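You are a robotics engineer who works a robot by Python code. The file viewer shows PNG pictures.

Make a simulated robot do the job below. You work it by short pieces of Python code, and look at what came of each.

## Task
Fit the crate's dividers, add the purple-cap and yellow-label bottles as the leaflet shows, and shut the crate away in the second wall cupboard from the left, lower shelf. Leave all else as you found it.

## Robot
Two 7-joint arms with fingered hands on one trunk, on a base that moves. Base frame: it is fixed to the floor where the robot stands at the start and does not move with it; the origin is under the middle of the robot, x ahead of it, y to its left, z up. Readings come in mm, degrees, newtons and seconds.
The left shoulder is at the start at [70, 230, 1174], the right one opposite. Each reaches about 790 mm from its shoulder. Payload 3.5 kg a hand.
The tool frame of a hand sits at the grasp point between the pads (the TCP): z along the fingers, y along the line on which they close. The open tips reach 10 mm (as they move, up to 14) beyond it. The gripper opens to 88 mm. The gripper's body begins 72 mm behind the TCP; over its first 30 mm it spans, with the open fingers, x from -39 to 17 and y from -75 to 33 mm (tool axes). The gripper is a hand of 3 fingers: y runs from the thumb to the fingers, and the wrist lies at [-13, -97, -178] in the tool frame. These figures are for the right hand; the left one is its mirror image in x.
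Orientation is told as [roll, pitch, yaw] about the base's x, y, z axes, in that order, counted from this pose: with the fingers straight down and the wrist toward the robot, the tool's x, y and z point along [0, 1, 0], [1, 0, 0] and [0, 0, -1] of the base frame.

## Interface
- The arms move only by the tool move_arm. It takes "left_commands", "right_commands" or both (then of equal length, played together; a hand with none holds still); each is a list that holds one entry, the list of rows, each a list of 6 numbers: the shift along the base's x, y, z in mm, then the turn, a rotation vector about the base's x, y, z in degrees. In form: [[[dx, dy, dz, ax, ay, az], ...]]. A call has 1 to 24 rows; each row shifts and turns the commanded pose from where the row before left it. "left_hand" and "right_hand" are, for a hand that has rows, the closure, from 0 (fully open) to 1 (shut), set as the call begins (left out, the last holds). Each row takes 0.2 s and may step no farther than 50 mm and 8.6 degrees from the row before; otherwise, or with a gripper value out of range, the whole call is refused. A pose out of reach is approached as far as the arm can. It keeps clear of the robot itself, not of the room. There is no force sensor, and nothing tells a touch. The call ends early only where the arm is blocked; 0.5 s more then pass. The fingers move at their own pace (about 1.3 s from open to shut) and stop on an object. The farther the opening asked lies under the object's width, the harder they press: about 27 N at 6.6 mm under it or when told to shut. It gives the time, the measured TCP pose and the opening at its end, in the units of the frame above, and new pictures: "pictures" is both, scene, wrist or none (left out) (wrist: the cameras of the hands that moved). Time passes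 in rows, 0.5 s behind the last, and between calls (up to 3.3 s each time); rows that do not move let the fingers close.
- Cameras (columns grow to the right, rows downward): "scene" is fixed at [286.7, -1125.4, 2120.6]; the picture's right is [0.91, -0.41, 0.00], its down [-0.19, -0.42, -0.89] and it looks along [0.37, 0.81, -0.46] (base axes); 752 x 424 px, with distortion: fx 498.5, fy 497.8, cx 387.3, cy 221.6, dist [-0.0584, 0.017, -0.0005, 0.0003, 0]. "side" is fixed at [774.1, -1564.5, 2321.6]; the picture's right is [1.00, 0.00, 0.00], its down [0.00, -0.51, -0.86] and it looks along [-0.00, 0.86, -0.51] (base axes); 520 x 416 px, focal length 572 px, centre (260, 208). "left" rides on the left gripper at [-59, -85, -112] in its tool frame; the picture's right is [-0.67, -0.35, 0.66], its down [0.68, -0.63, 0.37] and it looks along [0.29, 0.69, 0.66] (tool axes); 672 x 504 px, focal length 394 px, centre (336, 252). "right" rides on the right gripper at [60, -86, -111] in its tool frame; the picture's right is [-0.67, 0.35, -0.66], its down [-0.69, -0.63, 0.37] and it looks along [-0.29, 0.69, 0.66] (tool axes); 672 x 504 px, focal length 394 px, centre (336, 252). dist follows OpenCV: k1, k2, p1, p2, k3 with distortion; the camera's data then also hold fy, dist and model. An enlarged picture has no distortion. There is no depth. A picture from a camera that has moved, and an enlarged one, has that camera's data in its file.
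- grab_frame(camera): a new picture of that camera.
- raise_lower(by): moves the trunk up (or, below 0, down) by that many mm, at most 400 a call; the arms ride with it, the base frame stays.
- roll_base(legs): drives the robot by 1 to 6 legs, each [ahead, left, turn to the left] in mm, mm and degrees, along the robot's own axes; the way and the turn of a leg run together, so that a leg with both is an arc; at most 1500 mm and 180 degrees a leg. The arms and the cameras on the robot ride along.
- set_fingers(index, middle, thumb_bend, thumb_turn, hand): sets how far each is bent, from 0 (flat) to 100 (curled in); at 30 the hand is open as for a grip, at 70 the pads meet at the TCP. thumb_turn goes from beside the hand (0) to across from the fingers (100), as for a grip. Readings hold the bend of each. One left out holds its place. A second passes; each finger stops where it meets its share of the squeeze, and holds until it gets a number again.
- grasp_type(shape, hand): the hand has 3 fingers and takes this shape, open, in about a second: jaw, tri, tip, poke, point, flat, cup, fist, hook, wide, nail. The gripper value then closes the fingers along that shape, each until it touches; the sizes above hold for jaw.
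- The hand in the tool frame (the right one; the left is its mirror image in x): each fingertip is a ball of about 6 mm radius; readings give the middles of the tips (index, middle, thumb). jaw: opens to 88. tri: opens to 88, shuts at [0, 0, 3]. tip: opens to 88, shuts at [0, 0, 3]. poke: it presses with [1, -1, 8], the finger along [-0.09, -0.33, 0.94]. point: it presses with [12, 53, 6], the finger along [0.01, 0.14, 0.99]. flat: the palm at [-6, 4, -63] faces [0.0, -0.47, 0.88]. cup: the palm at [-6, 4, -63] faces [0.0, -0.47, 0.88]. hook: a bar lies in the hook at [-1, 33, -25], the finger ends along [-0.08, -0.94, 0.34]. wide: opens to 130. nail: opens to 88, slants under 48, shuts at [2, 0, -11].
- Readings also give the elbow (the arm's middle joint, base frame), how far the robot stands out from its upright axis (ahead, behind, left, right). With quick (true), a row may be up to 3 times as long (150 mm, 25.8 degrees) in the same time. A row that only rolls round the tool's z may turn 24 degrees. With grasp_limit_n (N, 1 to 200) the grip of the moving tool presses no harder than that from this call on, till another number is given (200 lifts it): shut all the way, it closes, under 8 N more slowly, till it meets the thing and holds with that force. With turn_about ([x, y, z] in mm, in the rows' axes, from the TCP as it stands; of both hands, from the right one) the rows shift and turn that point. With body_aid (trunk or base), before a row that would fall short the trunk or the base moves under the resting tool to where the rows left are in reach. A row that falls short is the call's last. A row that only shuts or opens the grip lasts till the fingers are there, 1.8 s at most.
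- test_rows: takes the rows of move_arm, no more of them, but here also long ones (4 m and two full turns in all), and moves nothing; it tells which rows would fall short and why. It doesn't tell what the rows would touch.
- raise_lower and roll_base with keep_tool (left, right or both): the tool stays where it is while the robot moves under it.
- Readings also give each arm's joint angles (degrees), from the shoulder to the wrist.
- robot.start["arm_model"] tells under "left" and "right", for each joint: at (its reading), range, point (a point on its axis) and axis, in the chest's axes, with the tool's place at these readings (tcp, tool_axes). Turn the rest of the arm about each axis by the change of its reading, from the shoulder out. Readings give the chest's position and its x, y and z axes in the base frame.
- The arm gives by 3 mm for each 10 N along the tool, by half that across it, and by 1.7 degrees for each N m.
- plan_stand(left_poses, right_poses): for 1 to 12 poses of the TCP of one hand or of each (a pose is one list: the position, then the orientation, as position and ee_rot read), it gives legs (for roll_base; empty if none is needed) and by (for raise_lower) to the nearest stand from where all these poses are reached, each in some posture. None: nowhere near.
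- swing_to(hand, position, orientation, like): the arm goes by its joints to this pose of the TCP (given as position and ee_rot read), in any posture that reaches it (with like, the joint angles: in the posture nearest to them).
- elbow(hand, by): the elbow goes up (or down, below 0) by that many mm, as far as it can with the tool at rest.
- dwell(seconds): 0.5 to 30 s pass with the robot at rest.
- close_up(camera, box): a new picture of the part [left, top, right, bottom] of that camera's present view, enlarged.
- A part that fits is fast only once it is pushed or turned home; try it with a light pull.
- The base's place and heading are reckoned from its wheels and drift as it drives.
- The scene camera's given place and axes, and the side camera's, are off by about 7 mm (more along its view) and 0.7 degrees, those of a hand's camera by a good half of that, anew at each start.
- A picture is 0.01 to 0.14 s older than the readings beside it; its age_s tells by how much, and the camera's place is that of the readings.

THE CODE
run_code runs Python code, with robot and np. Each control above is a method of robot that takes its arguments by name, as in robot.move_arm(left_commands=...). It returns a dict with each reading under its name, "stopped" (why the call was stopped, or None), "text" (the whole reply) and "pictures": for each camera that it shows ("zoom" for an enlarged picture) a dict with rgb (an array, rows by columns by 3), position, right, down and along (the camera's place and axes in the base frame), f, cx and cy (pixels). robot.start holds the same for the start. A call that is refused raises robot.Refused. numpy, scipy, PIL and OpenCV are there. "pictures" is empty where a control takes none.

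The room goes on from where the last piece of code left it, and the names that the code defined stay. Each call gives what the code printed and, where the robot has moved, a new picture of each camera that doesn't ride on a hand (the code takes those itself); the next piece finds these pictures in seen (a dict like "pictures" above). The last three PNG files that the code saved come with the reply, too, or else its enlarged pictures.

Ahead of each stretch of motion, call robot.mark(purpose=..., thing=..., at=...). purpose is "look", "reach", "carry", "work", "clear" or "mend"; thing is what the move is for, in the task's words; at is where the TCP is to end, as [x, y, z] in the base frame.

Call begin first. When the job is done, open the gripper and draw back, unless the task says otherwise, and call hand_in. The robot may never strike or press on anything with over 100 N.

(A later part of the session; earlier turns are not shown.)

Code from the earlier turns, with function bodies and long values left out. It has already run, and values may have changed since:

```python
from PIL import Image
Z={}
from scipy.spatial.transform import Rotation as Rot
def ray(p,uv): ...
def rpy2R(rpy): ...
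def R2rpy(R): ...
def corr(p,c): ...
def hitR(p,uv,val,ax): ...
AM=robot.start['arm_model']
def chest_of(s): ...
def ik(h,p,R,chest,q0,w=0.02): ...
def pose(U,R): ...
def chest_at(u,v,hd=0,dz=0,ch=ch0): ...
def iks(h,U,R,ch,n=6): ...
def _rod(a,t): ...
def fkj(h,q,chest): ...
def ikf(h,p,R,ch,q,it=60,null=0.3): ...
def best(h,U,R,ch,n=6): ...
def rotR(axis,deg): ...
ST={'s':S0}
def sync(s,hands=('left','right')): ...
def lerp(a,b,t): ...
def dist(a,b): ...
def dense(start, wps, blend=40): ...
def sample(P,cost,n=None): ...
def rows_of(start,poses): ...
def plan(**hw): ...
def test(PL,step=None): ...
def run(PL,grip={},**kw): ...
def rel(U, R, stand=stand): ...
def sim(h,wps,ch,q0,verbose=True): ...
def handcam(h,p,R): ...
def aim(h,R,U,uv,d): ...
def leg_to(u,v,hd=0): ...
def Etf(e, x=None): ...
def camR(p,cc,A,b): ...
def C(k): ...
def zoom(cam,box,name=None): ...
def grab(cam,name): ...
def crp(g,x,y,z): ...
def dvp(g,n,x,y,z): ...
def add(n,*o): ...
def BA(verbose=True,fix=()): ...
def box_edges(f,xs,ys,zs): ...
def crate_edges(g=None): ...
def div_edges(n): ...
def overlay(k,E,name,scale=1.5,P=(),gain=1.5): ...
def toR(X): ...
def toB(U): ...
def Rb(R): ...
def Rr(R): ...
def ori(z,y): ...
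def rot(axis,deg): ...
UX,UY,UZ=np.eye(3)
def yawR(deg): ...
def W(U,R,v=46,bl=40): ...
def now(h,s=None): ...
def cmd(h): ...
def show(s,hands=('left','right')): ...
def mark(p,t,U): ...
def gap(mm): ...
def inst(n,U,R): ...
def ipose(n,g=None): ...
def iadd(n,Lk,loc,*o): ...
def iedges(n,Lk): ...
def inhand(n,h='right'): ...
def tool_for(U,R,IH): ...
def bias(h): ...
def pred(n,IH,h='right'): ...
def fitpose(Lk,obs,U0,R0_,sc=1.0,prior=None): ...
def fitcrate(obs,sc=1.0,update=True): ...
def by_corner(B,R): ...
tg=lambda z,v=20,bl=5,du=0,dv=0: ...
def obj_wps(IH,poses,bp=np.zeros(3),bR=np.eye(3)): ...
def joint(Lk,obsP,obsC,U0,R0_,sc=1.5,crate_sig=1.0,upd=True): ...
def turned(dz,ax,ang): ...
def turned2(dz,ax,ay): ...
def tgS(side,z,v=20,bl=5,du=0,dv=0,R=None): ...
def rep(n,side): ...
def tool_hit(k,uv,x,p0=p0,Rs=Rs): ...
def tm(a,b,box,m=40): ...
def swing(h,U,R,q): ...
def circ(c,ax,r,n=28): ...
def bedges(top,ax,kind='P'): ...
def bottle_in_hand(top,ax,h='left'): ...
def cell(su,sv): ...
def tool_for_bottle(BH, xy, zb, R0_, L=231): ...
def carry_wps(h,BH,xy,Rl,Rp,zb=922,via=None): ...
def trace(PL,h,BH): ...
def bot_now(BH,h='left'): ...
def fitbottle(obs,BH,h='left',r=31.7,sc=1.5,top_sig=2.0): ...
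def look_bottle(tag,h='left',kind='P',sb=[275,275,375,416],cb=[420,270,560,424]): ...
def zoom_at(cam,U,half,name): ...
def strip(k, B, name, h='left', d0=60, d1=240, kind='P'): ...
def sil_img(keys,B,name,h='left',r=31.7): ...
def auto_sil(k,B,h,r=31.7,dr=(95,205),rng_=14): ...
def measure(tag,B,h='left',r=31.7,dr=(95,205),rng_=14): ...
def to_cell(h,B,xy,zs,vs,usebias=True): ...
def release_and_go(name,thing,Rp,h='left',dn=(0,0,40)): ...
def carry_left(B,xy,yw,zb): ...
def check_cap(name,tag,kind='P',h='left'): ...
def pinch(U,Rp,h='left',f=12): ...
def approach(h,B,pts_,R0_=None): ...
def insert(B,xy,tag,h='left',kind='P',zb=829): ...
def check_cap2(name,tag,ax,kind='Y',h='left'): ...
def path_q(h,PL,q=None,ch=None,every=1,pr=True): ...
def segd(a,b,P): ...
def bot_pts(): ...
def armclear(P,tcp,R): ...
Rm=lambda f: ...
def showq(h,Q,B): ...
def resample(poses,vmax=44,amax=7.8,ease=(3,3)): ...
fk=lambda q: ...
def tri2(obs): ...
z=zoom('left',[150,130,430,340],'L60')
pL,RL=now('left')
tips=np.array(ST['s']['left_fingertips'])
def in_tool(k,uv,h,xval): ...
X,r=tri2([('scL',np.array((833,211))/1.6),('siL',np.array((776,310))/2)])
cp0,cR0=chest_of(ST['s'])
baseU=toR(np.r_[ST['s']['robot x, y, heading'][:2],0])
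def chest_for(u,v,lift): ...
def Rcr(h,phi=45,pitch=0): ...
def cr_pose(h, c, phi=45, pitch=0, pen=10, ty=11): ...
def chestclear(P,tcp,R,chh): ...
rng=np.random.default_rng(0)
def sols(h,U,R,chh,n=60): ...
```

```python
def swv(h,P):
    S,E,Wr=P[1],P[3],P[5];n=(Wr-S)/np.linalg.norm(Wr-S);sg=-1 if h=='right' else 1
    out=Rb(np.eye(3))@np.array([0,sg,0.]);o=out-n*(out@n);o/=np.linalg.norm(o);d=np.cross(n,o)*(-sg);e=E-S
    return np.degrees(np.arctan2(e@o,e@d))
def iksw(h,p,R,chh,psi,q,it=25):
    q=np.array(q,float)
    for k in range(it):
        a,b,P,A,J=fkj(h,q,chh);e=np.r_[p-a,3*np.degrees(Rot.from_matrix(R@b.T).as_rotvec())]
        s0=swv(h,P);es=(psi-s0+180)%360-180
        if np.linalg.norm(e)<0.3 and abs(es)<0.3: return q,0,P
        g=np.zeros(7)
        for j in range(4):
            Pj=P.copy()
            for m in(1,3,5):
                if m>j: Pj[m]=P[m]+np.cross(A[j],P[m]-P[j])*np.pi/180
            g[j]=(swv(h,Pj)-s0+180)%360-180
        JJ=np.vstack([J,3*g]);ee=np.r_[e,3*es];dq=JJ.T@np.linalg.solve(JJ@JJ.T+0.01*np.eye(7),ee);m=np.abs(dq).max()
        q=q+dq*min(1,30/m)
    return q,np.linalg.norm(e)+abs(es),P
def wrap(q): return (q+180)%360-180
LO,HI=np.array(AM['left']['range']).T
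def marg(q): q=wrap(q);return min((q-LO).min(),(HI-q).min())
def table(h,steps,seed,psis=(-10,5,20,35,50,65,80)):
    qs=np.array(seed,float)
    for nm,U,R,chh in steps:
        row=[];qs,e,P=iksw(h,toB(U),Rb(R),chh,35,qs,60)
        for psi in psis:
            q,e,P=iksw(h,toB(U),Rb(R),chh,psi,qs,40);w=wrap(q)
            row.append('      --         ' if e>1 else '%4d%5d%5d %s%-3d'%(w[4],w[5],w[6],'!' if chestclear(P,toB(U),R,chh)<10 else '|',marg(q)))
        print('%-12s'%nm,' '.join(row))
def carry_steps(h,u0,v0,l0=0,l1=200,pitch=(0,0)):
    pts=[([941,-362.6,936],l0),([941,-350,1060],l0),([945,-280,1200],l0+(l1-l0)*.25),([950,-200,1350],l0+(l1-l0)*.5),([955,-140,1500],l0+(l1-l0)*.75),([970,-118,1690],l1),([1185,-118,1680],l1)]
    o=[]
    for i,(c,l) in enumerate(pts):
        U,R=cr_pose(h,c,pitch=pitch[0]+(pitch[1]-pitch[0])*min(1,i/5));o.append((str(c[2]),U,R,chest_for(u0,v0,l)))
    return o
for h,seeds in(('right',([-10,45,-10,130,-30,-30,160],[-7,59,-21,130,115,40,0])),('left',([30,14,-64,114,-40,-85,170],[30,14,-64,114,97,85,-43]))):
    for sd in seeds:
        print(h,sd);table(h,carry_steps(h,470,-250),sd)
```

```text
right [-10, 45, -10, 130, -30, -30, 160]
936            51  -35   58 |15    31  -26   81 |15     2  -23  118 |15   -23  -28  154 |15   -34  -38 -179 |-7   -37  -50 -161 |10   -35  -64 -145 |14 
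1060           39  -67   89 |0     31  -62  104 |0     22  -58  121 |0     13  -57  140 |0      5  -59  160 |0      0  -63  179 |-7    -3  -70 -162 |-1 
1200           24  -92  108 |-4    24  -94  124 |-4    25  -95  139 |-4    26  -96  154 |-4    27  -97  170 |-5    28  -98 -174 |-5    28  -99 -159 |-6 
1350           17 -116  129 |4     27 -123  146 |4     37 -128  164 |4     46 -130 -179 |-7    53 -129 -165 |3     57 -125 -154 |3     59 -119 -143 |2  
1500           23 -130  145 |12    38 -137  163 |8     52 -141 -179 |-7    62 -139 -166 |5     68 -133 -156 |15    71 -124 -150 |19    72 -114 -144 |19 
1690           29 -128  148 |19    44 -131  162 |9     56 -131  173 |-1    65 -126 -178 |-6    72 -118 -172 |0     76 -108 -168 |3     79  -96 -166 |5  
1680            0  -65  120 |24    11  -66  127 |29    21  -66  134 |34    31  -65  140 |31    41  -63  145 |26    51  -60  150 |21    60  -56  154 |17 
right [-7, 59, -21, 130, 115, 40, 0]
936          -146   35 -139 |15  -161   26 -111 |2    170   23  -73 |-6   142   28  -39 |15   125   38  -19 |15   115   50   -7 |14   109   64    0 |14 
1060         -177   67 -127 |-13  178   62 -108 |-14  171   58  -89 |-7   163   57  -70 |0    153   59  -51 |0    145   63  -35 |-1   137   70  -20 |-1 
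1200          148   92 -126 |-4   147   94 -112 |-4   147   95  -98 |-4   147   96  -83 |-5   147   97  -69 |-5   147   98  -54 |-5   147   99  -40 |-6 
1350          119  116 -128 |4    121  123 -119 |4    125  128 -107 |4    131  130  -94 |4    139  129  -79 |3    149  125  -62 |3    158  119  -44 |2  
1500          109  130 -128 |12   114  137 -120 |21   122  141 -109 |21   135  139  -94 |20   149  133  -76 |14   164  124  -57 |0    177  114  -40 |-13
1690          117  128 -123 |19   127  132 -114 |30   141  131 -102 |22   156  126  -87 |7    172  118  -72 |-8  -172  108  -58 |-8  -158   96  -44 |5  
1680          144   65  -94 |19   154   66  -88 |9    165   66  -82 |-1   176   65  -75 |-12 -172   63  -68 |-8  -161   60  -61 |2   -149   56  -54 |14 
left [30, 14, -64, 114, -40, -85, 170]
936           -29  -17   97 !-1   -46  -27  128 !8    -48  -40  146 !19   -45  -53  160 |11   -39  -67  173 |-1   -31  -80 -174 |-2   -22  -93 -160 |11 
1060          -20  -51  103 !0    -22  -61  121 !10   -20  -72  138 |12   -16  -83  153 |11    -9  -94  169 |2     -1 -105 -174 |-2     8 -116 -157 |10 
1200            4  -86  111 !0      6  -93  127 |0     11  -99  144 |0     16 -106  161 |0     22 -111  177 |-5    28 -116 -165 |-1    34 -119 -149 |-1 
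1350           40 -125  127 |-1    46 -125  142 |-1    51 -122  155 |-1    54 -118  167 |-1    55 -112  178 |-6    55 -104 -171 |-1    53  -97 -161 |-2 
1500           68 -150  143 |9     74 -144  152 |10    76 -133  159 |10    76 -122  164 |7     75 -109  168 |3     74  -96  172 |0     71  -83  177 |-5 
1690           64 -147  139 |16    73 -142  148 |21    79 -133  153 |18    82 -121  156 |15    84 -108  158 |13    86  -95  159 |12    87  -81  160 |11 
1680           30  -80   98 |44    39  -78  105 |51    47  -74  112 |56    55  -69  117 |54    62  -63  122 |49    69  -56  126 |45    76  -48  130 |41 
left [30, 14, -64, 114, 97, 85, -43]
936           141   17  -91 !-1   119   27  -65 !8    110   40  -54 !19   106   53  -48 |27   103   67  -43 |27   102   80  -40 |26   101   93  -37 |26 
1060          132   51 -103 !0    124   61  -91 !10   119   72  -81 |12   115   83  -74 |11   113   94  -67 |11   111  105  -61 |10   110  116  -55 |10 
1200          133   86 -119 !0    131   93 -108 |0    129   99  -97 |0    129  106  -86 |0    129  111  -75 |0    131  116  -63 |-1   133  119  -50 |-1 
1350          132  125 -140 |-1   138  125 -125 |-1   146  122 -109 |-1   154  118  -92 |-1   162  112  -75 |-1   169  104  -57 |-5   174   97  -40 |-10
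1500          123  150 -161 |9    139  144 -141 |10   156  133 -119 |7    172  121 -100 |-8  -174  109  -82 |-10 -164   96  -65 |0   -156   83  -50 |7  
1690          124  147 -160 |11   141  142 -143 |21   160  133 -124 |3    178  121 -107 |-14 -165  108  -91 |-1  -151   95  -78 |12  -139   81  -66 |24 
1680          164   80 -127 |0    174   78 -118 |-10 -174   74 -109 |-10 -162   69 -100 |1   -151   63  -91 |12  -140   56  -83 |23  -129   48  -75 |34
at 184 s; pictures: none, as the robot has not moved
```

```python
def carry_steps(h,u0,v0,l0=0,l1=225,pitch=0,phi=45,vp=-118):
    pts=[([941,-362.6,936],l0),([975,-345,1050],l0),([1030,-260,1180],l0),([1020,-190,1320],l0),([995,-150,1460],l0),([995,vp,1690],l1),([1185,vp,1680],l1)]
    return [(str(c[2]),*cr_pose(h,c,phi=phi,pitch=pitch),chest_for(u0,v0,l)) for c,l in pts]
for u0,v0,l0,pt in[(450,-230,0,0),(450,-230,0,-10),(450,-230,0,10)]:
  print('=====',u0,v0,l0,pt)
  for h,sd in(('right',[-10,45,-10,130,-30,-30,160]),('left',[30,14,-64,114,-40,-85,170])):
    print(h);table(h,carry_steps(h,u0,v0,l0,pitch=pt),sd)
```

```text
===== 450 -230 0 0
right
936            55  -37   58 |19    38  -27   78 |19    10  -22  112 |19   -18  -25  152 |19   -33  -34 -179 |-7   -38  -46 -159 |12   -36  -59 -143 |18 
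1050           40  -63   85 |10    33  -56  100 |10    25  -52  117 |10    15  -50  137 |10     6  -51  157 |10    -1  -54  178 |-6    -6  -60 -162 |9  
1180           23  -84  105 |15    25  -84  119 |17    26  -83  134 |17    27  -82  148 |17    27  -81  162 |9     27  -80  176 |-4    27  -79 -168 |3  
1320           21 -106  124 |16    29 -109  138 |26    37 -110  151 |20    43 -108  164 |7     48 -104  175 |-3    51  -99 -174 |-2    53  -92 -165 |6  
1460           27 -120  137 |21    40 -122  150 |21    50 -121  161 |10    58 -117  170 |1     64 -110  177 |-5    69 -101 -176 |-4    71  -90 -172 |0  
1690           23 -117  138 |19    36 -120  151 |20    47 -120  163 |8     56 -116  172 |0     63 -110  179 |-7    68 -101 -174 |-2    71  -91 -170 |1  
1680            0  -62  117 |25    11  -63  124 |30    21  -63  131 |36    30  -62  138 |33    39  -60  144 |27    48  -57  149 |22    56  -53  154 |17 
left
936           -39  -17  106 !-3   -50  -28  132 !6    -49  -41  148 !16   -45  -54  162 |9    -38  -67  174 |-2   -30  -80 -173 |-1   -20  -92 -160 |11 
1050          -20  -47  105 !-2   -22  -56  123 !9    -20  -66  140 |20   -16  -76  155 |16   -10  -86  170 |1     -2  -95 -174 |-2     5 -104 -158 |13 
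1180            9  -79  109 !9     12  -83  124 |20    15  -86  140 |20    19  -89  154 |17    22  -91  169 |2     26  -91 -176 |-4    28  -91 -162 |9  
1320           33 -111  120 |22    40 -111  133 |22    45 -108  145 |22    50 -103  156 |15    52  -97  166 |5     53  -90  175 |-3    53  -81 -175 |-3 
1460           47 -129  130 |34    57 -127  141 |30    64 -121  149 |22    69 -113  155 |16    72 -102  160 |11    75  -91  164 |7     75  -78  168 |3  
1690           51 -130  128 |33    60 -127  138 |33    67 -120  145 |26    71 -111  151 |20    75 -100  155 |16    77  -88  158 |13    78  -76  161 |10 
1680           27  -75   97 |42    35  -73  105 |48    44  -70  112 |56    51  -65  118 |53    58  -60  124 |47    64  -53  129 |42    70  -46  133 |38 
===== 450 -230 0 -10
right
936          -110   25 -168 |3   -113   11 -151 |20   -50   -5  161 |10   -70  -19 -163 |8    -66  -34 -151 |20   -60  -49 -141 |24   -52  -65 -131 |24 
1050           45  -43   69 |14    31  -35   88 |14    11  -32  115 |14    -7  -34  144 |14   -20  -40  170 |1    -25  -50 -168 |3    -26  -61 -150 |13 
1180           20  -63   94 |13    16  -63  111 |18    13  -64  127 |18    10  -66  144 |17     9  -68  161 |10     8  -71  178 |-6     8  -75 -164 |7  
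1320           12  -87  113 |14    17  -91  128 |23    22  -93  142 |23    27  -94  156 |15    31  -94  170 |1     34  -92 -176 |-4    36  -90 -164 |7  
1460           17 -104  127 |19    27 -107  140 |30    36 -108  153 |18    43 -106  164 |7     49 -102  174 |-2    54  -96 -176 |-4    57  -89 -168 |3  
1690           13 -102  129 |17    23 -106  142 |28    33 -107  155 |16    41 -107  166 |5     48 -103  176 |-4    53  -98 -174 |-2    57  -91 -166 |5  
1680           -4  -51  113 |22     2  -53  122 |29    10  -54  132 |35    17  -54  141 |30    24  -54  150 |21    30  -52  158 |13    36  -49  167 |4  
left
936          -148   -4 -150 !-3   -94  -16  169 !2    -80  -30  171 !0    -69  -44  176 |-4   -59  -59 -175 |-3   -49  -73 -166 |5    -37  -87 -156 |15 
1050          -27  -26  100 !-2   -36  -36  124 !9    -37  -47  142 |19   -35  -59  157 |14   -29  -72  171 |0    -22  -84 -175 |-3   -13  -96 -160 |11 
1180            4  -59   99 !7      1  -63  117 |20     1  -67  134 |21     2  -72  150 |21     4  -78  166 |5      7  -83 -177 |-5    10  -87 -161 |10 
1320           26  -92  109 |20    29  -91  123 |20    32  -90  136 |20    34  -88  149 |20    35  -85  162 |9     36  -82  175 |-3    35  -78 -171 |0  
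1460           39 -113  118 |31    46 -110  130 |32    52 -106  140 |31    56  -99  149 |22    59  -91  156 |15    60  -82  164 |7     59  -72  172 |0  
1690           44 -114  117 |33    51 -111  127 |33    56 -105  136 |33    59  -97  144 |27    61  -88  151 |20    62  -78  158 |13    62  -68  165 |6  
1680           27  -63   90 |39    33  -61   99 |47    38  -57  108 |54    42  -53  117 |54    46  -48  126 |45    49  -42  135 |36    50  -36  144 |27 
===== 450 -230 0 10
right
936            45  -55   78 |14    36  -47   93 |14    24  -42  113 |14    10  -40  136 |14    -2  -42  160 |11   -12  -47 -176 |-4   -16  -56 -156 |13 
1050           42  -84   98 |8     40  -78  110 |8     36  -73  124 |8     32  -69  138 |8     27  -65  153 |8     21  -63  170 |1     16  -63 -172 |0  
1180           30 -104  116 |16    35 -104  129 |18    39 -102  142 |18    43  -99  154 |17    45  -94  166 |5     46  -88  177 |-5    45  -82 -171 |0  
1320           32 -125  136 |18    44 -127  150 |21    53 -125  162 |9     60 -120  172 |0     65 -113  179 |-7    67 -103 -173 |-1    68  -93 -168 |3  
1460           39 -134  148 |23    54 -136  161 |10    65 -133  170 |1     72 -125  176 |-4    78 -116  179 |-7    82 -105 -177 |-5    86  -92 -176 |-4 
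1690           35 -131  149 |21    50 -133  161 |10    61 -130  170 |1     70 -124  177 |-5    76 -115 -178 |-6    81 -105 -176 |-4    85  -93 -174 |-2 
1680            3  -65  120 |21    16  -65  124 |21    28  -65  128 |21    41  -64  131 |21    53  -62  134 |21    65  -59  136 |21    77  -56  137 |21 
left
936           -28  -37  106 !-3   -31  -47  125 !6    -29  -58  142 !16   -25  -69  156 |15   -19  -80  170 |1    -11  -90 -174 |-2    -2 -100 -159 |12 
1050          -13  -68  113 !-1    -9  -77  129 !10    -4  -85  144 |21     2  -93  160 |11     9 -101  175 |-3    17 -107 -168 |3     25 -111 -153 |18 
1180           16  -99  119 |10    23 -103  134 |22    30 -104  148 |21    36 -104  162 |9     40 -102  174 |-2    44  -99 -173 |-1    46  -94 -162 |9  
1320           43 -129  133 |24    53 -129  146 |25    60 -124  156 |15    65 -117  164 |7     68 -108  170 |1     69  -97  176 |-4    69  -85 -178 |-6 
1460           58 -146  143 |17    70 -143  153 |18    77 -135  159 |12    82 -125  162 |9     85 -112  164 |7     88  -99  165 |6     90  -86  165 |6  
1690           61 -147  141 |16    72 -143  150 |20    79 -135  155 |16    83 -124  158 |13    87 -111  159 |12    90  -98  159 |12    92  -84  159 |12 
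1680           27  -83  103 |45    38  -81  109 |44    48  -79  114 |44    58  -75  118 |44    68  -70  121 |45    77  -63  124 |45    87  -56  125 |45
at 184 s; pictures: none, as the robot has not moved
```

```python
cr,Rr0=cmd('right');cl_,Rl0=cmd('left')
Rh=ori([1,0,1],[1,0,-1]);TIPL=np.array([1.9,29.6,3.0])
def hookU(tip,R): return np.array(tip,float)-R@TIPL
Upre=hookU([1076,-118,1518],Rh);print(Upre)
PL=plan(left=[W([1020,20,1450],lerp((cl_,Rl0),(cl_,Rh),.7)[1],44,60),W(Upre+[-12,6,-12],Rh,40,10),W(Upre,Rh,14)],
        right=[W(cr-Rr0[:,2]*50+[0,0,10],Rr0,22,15),W(cr+[-25,-130,55],rot(UZ,-12)@Rr0,30)])
ok=test(PL);o=path_q('left',PL,every=2);o=path_q('right',PL,every=3)
```

```text
[1052.9 -116.1 1536.8]
11 rows: right hand would fall short: row 5 (row 5: joint 7 at its end (1 is at the shoulder); short by 14.0 mm and 1.0 degrees; another posture of the arm reaches the last pose; with body_aid the robot looks for a place from which the rows are in reach)
left fingertips at the last pose, as now bent (base frame): [[1081.0, 30.0, 1518.0], [1082.0, 16.0, 1518.0], [1039.0, 19.0, 1560.0]]
right fingertips at the last pose, as now bent (base frame): [[1029.0, -434.0, 1111.0], [1026.0, -435.0, 1096.0], [997.0, -429.0, 1109.0]]
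[ 988.  174. 1359.] z [ 0.1 -0.5  0.9] elb [ 708.  479. 1189.] wr [ 882.  251. 1204.] [ 64.  89. -45. 130. -38. -54. -66.] 0
[1003.  104. 1401.] z [ 0.3 -0.3  0.9] elb [ 797.  421. 1193.] wr [ 860.  150. 1264.] [ 82.  70. -46. 132.   7. -73. -92.] 0
[1017.   33. 1442.] z [ 0.5 -0.2  0.9] elb [ 867.  315. 1221.] wr [ 846.   51. 1334.] [  98.   48.  -44.  121.   33. -101.  -92.] 0
[1029.  -35. 1481.] z [ 0.6 -0.1  0.8] elb [ 880.  215. 1259.] wr [ 844.  -34. 1398.] [ 110.   31.  -43.  103.   42. -113.  -87.] 0
[1040. -101. 1520.] z [ 0.7 -0.   0.7] elb [ 855.  129. 1304.] wr [ 846. -112. 1459.] [ 123.   18.  -43.   78.   45. -113.  -85.] 0
[1053. -116. 1537.] z [ 0.7 -0.   0.7] elb [ 839.  111. 1322.] wr [ 859. -129. 1480.] [ 127.   16.  -45.   67.   45. -106.  -88.] 0
[ 973. -437. 1056.] z [ 0.1  1.  -0.1] elb [ 594. -532.  988.] wr [ 858. -604. 1075.] [   5.   57.   27.   94.  -78.   75. -170.] 0
[ 970. -472. 1067.] z [ 0.1  1.  -0.1] elb [ 608. -530.  987.] wr [ 855. -638. 1086.] [   8.   56.   32.   88.  -84.   86. -171.] 12
[ 961. -513. 1085.] z [ 0.2  1.  -0.1] elb [ 604. -535.  994.] wr [ 833. -669. 1104.] [   7.   57.   38.   84.  -87.   89. -171.] 11
[ 950. -556. 1106.] z [ 0.3  0.9 -0.1] elb [ 592. -544. 1009.] wr [ 806. -697. 1125.] [   5.   60.   43.   81.  -87.   89. -171.] 4
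[ 949. -562. 1109.] z [ 0.3  0.9 -0.1] elb [ 590. -546. 1011.] wr [ 802. -701. 1128.] [   4.   60.   44.   81.  -87.   88. -171.] 3
at 184 s; pictures: scene, side
```

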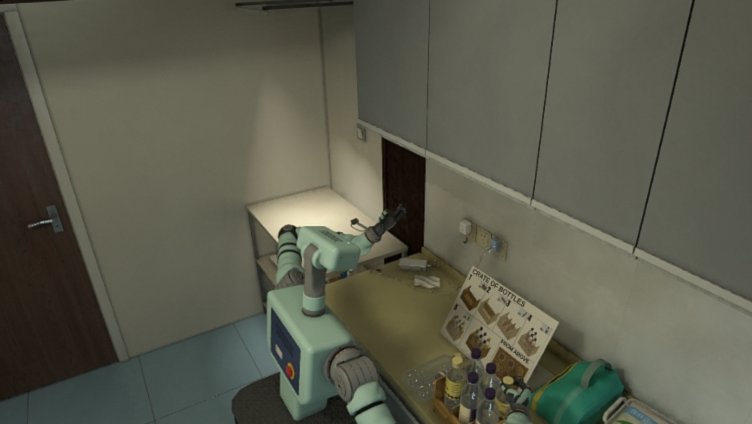

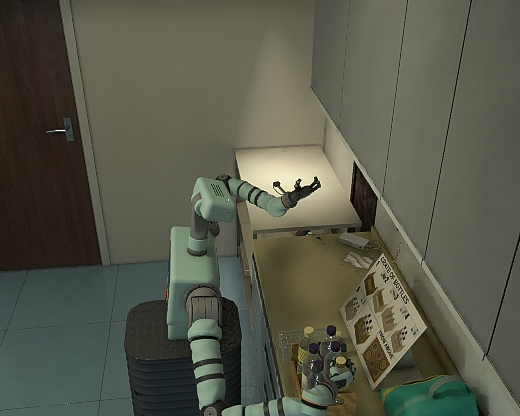

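```python
a7=Rr0@np.array([0,.6,.8])
PL=plan(left=[W([1020,20,1450],lerp((cl_,Rl0),(cl_,Rh),.7)[1],44,60),W(Upre+[-12,6,-12],Rh,40,10),W(Upre,Rh,14)],
        right=[W(cr-Rr0[:,2]*14+[0,0,36],Rr0,20,12),W(cr+[-20,-120,120],rot(UZ,-15)@rot(a7,25)@Rr0,30)])
ok=test(PL);o=path_q('right',PL,every=2)
if ok:
    mark('clear','yellow-label bottle',cr+[-20,-120,120])
    s=robot.move_arm(right_commands=[[[0]*6]],right_hand=gap(47));ST['s']=s;show(s,['right'])
    mark('reach','second wall cupboard door',Upre)
    s=run(PL)
    grab('left','L61');Image.fromarray(np.clip(Z['L61']['rgb']*1.4,0,255).astype(np.uint8)).resize((1344,1008),Image.BICUBIC).save('a.png')
    zoom_at('scene',[941,-362,960],50,'sc61');overlay('sc61',crate_edges(),'b.png',1.5,gain=1.3)
```

```text
11 rows: every row is in reach
left fingertips at the last pose, as now bent (base frame): [[1081.0, 30.0, 1518.0], [1082.0, 16.0, 1518.0], [1039.0, 19.0, 1560.0]]
right fingertips at the last pose, as now bent (base frame): [[1033.0, -425.0, 1170.0], [1026.0, -421.0, 1158.0], [1002.0, -418.0, 1179.0]]
[ 973. -435. 1061.] z [ 0.1  1.  -0.1] elb [ 594. -533.  989.] wr [ 859. -601. 1079.] [   5.   57.   27.   95.  -78.   75. -169.] 0
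[ 972. -445. 1088.] z [ 0.1  1.  -0.1] elb [ 603. -536.  996.] wr [ 857. -612. 1107.] [   7.   58.   30.   94.  -80.   79. -167.] 0
[ 967. -473. 1113.] z [ 0.2  1.  -0. ] elb [ 598. -540. 1002.] wr [ 840. -631. 1126.] [   6.   59.   35.   93.  -81.   80. -158.] 0
[ 962. -502. 1135.] z [0.3 1.  0. ] elb [ 590. -546. 1012.] wr [ 822. -649. 1145.] [   4.   61.   40.   92.  -82.   80. -149.] 0
[ 957. -531. 1158.] z [0.3 0.9 0.1] elb [ 582. -552. 1025.] wr [ 805. -666. 1166.] [   2.   63.   44.   90.  -82.   80. -140.] 0
[ 954. -552. 1174.] z [0.4 0.9 0.1] elb [ 576. -557. 1038.] wr [ 794. -677. 1182.] [   0.   66.   47.   88.  -82.   80. -134.] 0
right at [ 972.9 -430.2 1052.9] z [ 0.105  0.988 -0.111] y [ 0.986 -0.118 -0.115] gap 45.3 err [-0.6  2.  -1.5] [ 0.  -0.2 -0.4] 
   q [2.7, 57.2, 26.0, 96.4, -75.4, 71.8, -169.7] elbow [ 590.7 -534.6  990.9] tips [[5.9, 29.6, 3.8], [-9.2, 29.0, 2.5], [-0.3, -29.9, 2.1]] bend [49.0, 49.0, 50.0, 100.0]
left at [1052.4 -113.5 1536.9] z [ 0.71  -0.001  0.705] y [ 0.705 -0.003 -0.71 ] gap 47.0 err [-0.6  2.6  0.1] [-0.1  0.2 -0.1] 
   q [126.7, 15.6, -42.5, 68.1, 43.7, -107.1, -89.2] elbow [ 841.3  113.9 1317.1] tips [[-5.0, 30.0, 3.8], [8.8, 29.3, 2.8], [-0.2, -31.0, 3.2]] bend [48.0, 49.0, 49.0, 100.0]
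right at [ 953.2 -550.6 1173.1] z [0.422 0.896 0.135] y [ 0.833 -0.325 -0.448] gap 45.6 err [-0.3  1.7 -1.3] [-0.2 -0.1 -0.2] 
   q [-7.1, 69.5, 46.2, 89.8, -72.4, 72.6, -134.4] elbow [ 553.2 -566.9 1057.4] tips [[5.9, 29.6, 3.8], [-9.2, 29.0, 2.5], [-0.3, -29.9, 2.1]] bend [49.0, 49.0, 50.0, 100.0]
at 189 s; pictures: scene, side, a.png, b.png
```

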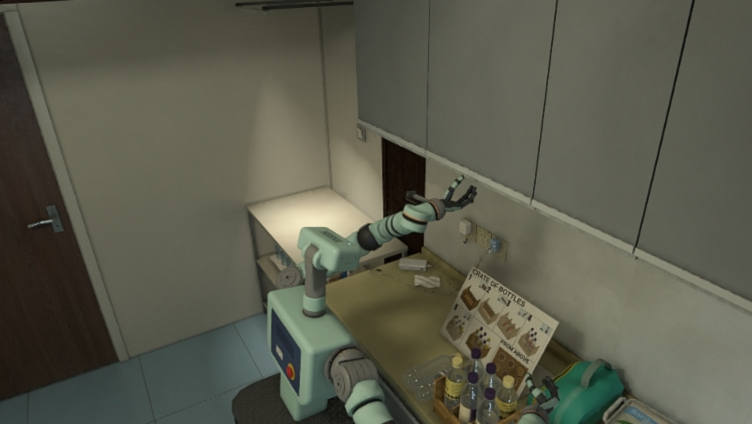

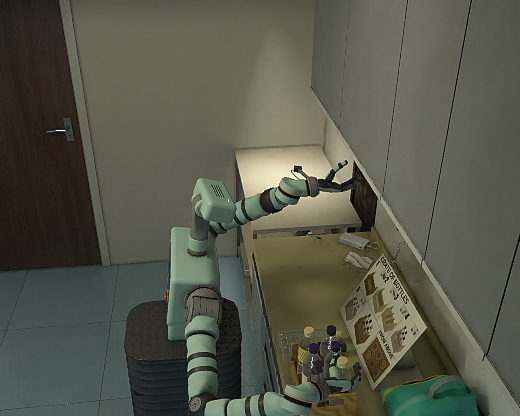

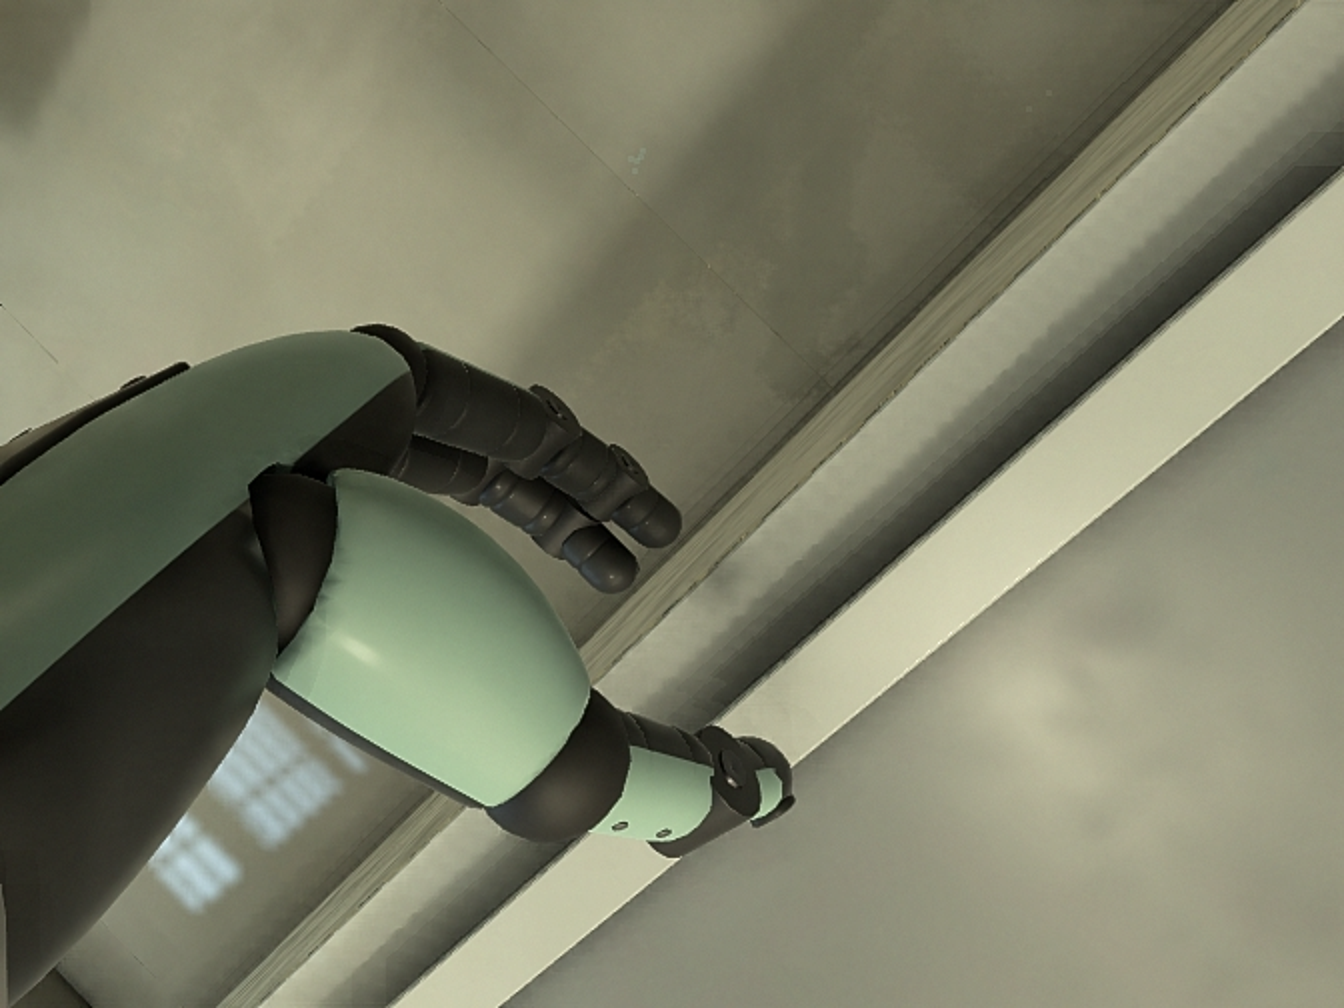

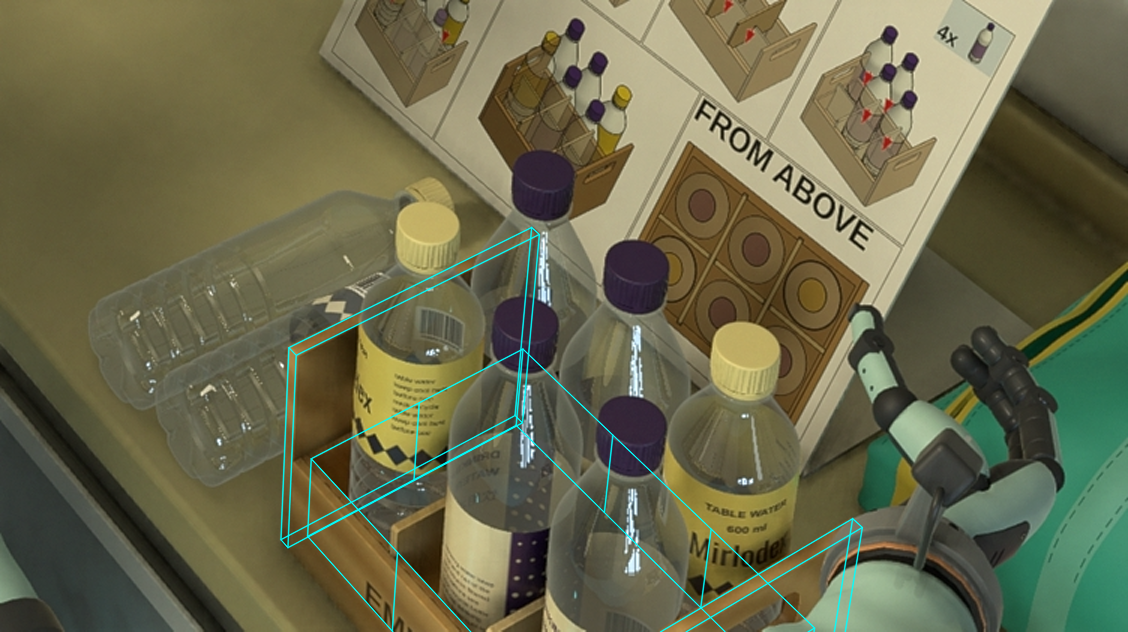

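```python
def line_uz(obs):
    # edge parallel to v: least squares (u,z) from rays of several pictures
    A=[];b=[]
    for k,uv in obs:
        o,d=ray(C(k),np.array(uv,float));n=np.array([-d[2],d[0]]);n/=np.linalg.norm(n);A.append(n);b.append(n@o[[0,2]])
    A=np.array(A);b=np.array(b);x=np.linalg.lstsq(A,b,rcond=None)[0];return x,(A@x-b).round(1)
h2=lambda *p:tuple(np.array(p)/2)
print('lip bottom front',line_uz([('L61',h2(1344,171)),('L61',h2(900,566)),('L61',h2(392,1005)),('L54a',h2(640,585)),('L54a',h2(372,1005)),('L54b',h2(697,972))]))
print('lip top front',line_uz([('L61',h2(1344,315)),('L61',h2(900,677)),('L61',h2(499,1005)),('L54a',h2(766,578)),('L54a',h2(484,1005)),('L54b',h2(772,948))]))
print('plate bottom front',line_uz([('L61',h2(1305,2)),('L61',h2(900,395)),('L61',h2(263,1005)),('L54a',h2(362,472)),('L54a',h2(64,1005)),('L54b',h2(553,890))]))
ED=[(np.array([u,-352,z]),np.array([u,116,z])) for u,z in[(1067,1556),(1067,1573.3),(1086.8,1534.3)]]
ED=[(a+(b-a)*t,a+(b-a)*(t+.1)) for a,b in ED for t in np.arange(0,1,.1)]
pL,RL=now('left');tips=[pL+RL@np.array(t) for t in ST['s']['left_fingertips']];print(tips)
overlay('L61',ED,'a.png',2,P=tips,gain=1.3)
zoom_at('side',[1066,-118,1545],18,'si61');overlay('si61',ED,'b.png',1.6,P=tips,gain=1.3)
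zoom_at('scene',[1066,-118,1545],18,'sc62');overlay('sc62',ED,'c.png',1.4,P=tips,gain=1.5)
```

```text
lip bottom front (array([1067.9, 1556.5]), array([ 0.3, -0.6,  0.3,  0.3, -0.2, -0. ]))
lip top front (array([1067.1, 1573. ]), array([-0.2,  0. ,  0.1, -0. , -0.8,  0.8]))
plate bottom front (array([1087.8, 1535.1]), array([ 0.6, -0.2, -0.4,  0.2, -0.3,  0.1]))
[array([1076.2, -108.6, 1518.3]), array([1075. , -122.4, 1518.1]), array([1032.8, -113.2, 1561.2])]
at 189 s; pictures: a.png, b.png, c.png
```

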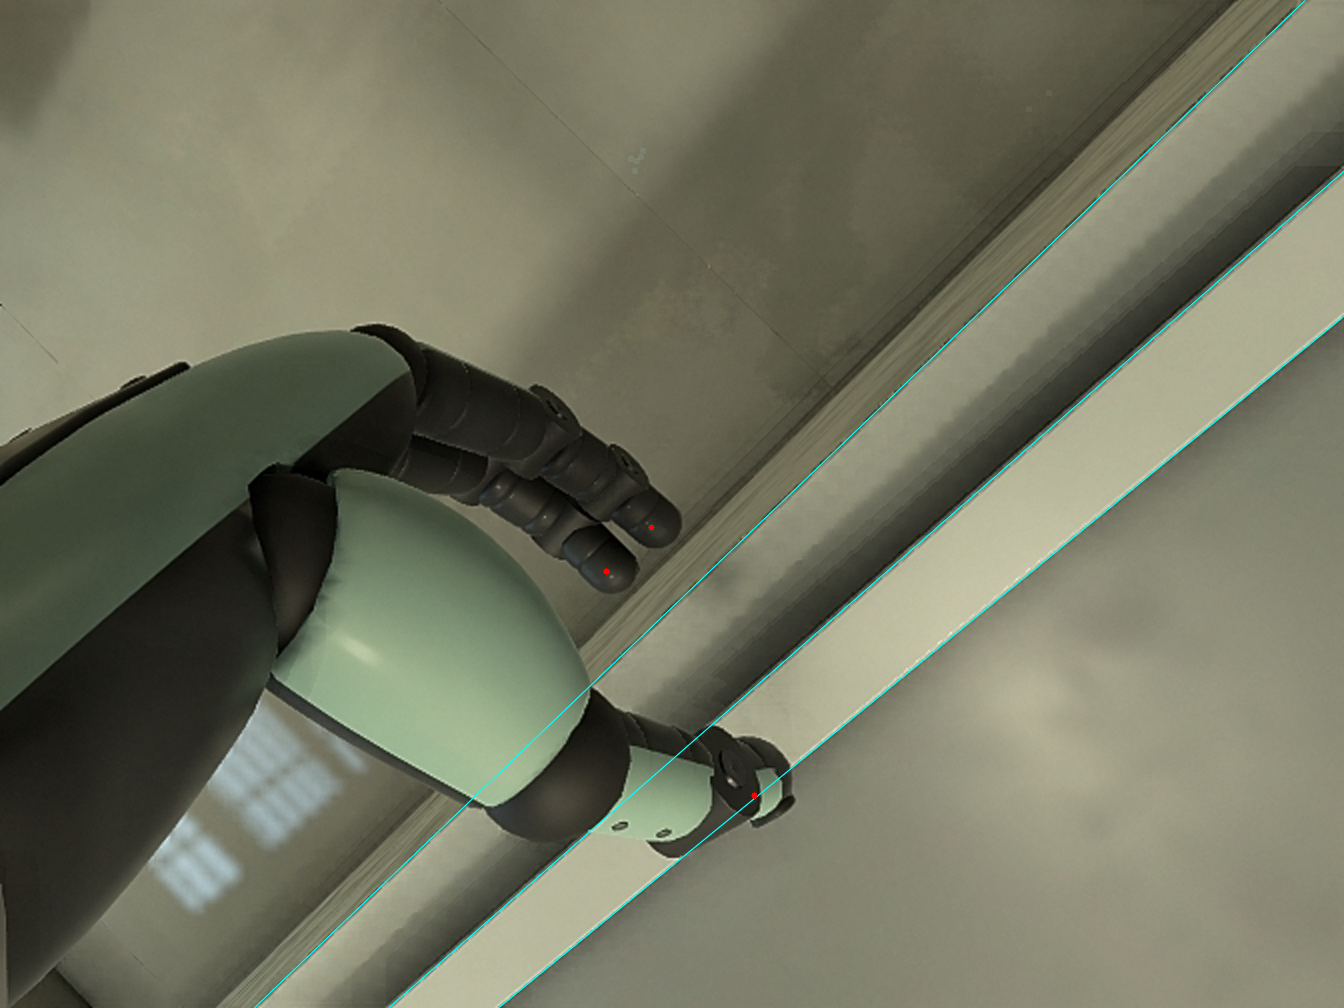

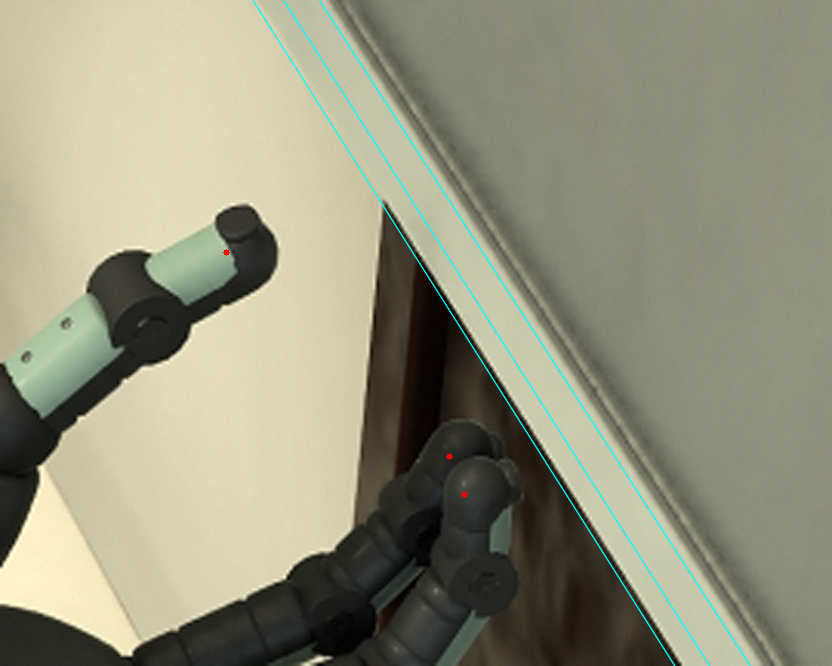

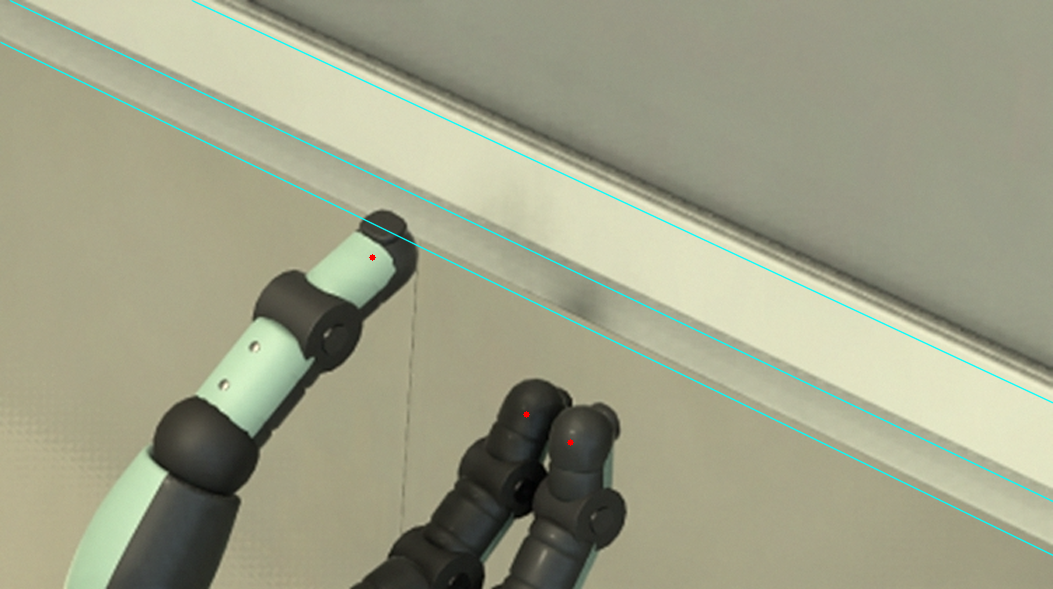

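```python
c,_=cmd('left');Uh=c+[0.7,0,44.3]
mark('reach','second wall cupboard door',Uh)
s=run(plan(left=[W(c+[0.7,0,24],Rh,14,4),W(Uh,Rh,7)]))
def doorpics(tag,tipU,ED):
    pL,RL=now('left');tips=[pL+RL@np.array(t) for t in ST['s']['left_fingertips']];print(tips)
    grab('left','L'+tag);overlay('L'+tag,ED,'a.png',2,P=tips,gain=1.3)
    zoom_at('side',tipU,18,'si'+tag);overlay('si'+tag,ED,'b.png',1.6,P=tips,gain=1.3)
    zoom_at('scene',tipU,18,'sc'+tag);overlay('sc'+tag,ED,'c.png',1.4,P=tips,gain=1.5)
doorpics('63',[1066,-118,1555],ED)
```

```text
left at [1054.6 -114.9 1578.8] z [0.71  0.    0.705] y [ 0.705 -0.001 -0.71 ] gap 47.0 err [ 1.   1.2 -2.3] [-0.1  0.2 -0. ] 
   q [133.8, 14.4, -42.3, 56.0, 43.9, -99.5, -95.8] elbow [ 819.1   96.9 1345. ] tips [[-5.0, 30.0, 3.8], [8.8, 29.3, 2.8], [-0.2, -31.0, 3.2]] bend [48.0, 49.0, 49.0, 100.0]
[array([1078.4, -109.9, 1560.2]), array([1077.2, -123.7, 1560. ]), array([1035. , -114.6, 1603.1])]
at 190 s; pictures: scene, side, a.png, b.png, c.png
```

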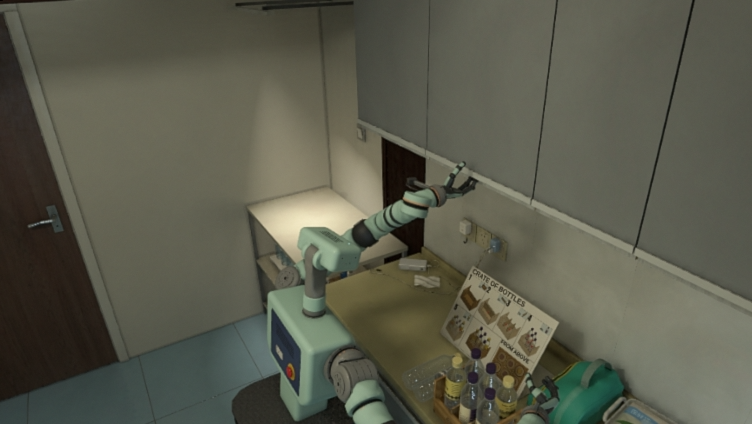

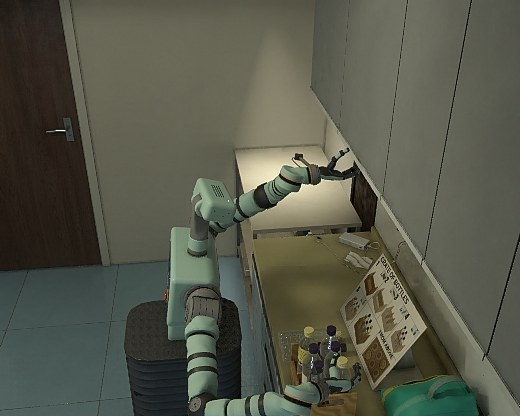

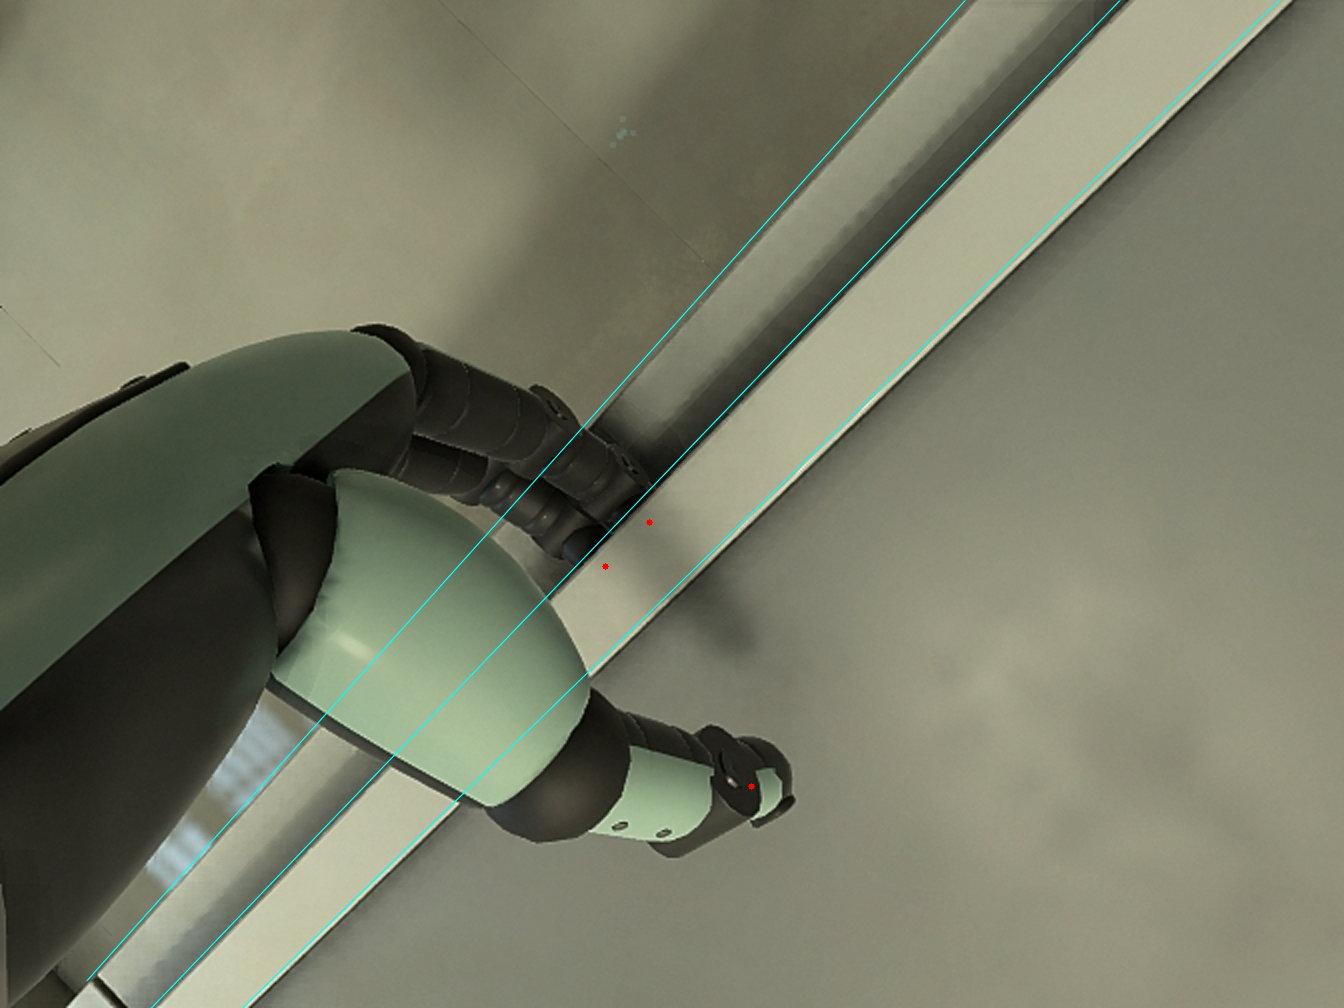

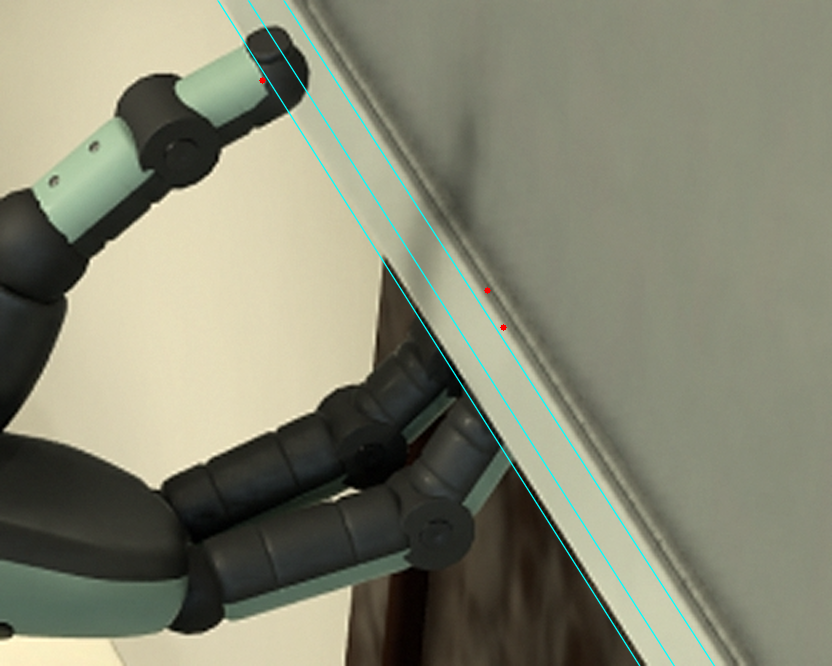

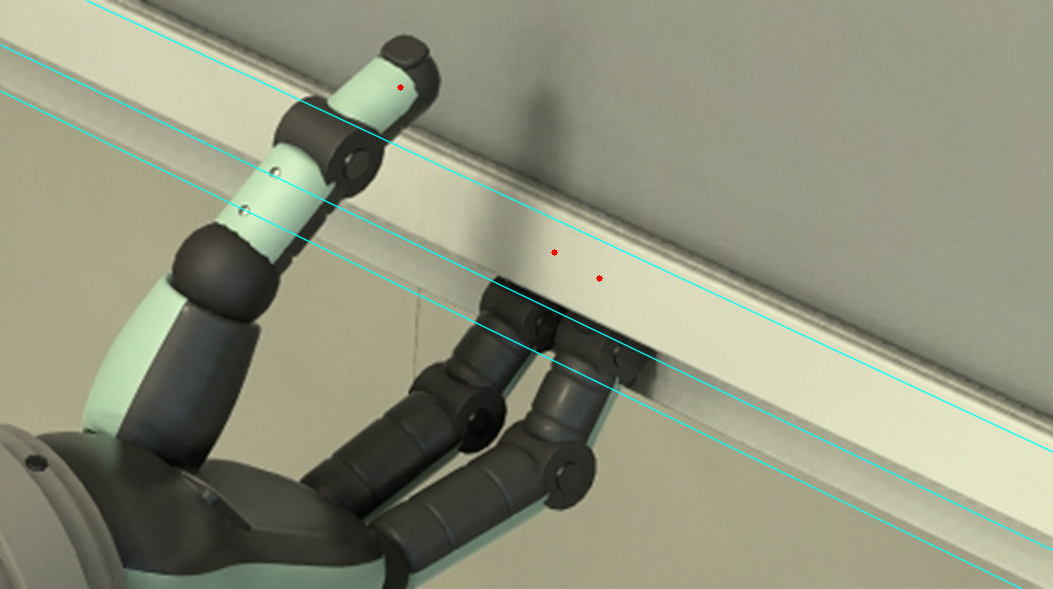

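```python
c,_=cmd('left')
mark('work','second wall cupboard door',c+[-22,0,3.5])
s=run(plan(left=[W(c+[-3,0,3.5],Rh,5,1),W(c+[-22,0,3.5],Rh,5)]))
doorpics('64',[1056,-118,1555],ED)
zoom_at('scene',[1066,-118,1600],50,'sc65');overlay('sc65',ED,'c.png',1.6,gain=1.5)
```

```text
left at [1033.2 -114.6 1582.9] z [ 0.71  -0.001  0.705] y [ 0.705 -0.003 -0.71 ] gap 48.3 err [ 1.5  1.5 -1.7] [-0.1  0.2 -0.1] 
   q [134.1, 14.4, -40.3, 59.8, 45.7, -105.2, -93.9] elbow [ 813.4   99.4 1350.4] tips [[-5.0, 30.0, 3.8], [8.8, 29.3, 2.8], [-0.2, -31.0, 3.2]] bend [48.0, 49.0, 48.0, 100.0]
[array([1057. , -109.7, 1564.3]), array([1055.8, -123.5, 1564.1]), array([1013.6, -114.3, 1607.2])]
at 192 s; pictures: scene, side, a.png, b.png, c.png
```

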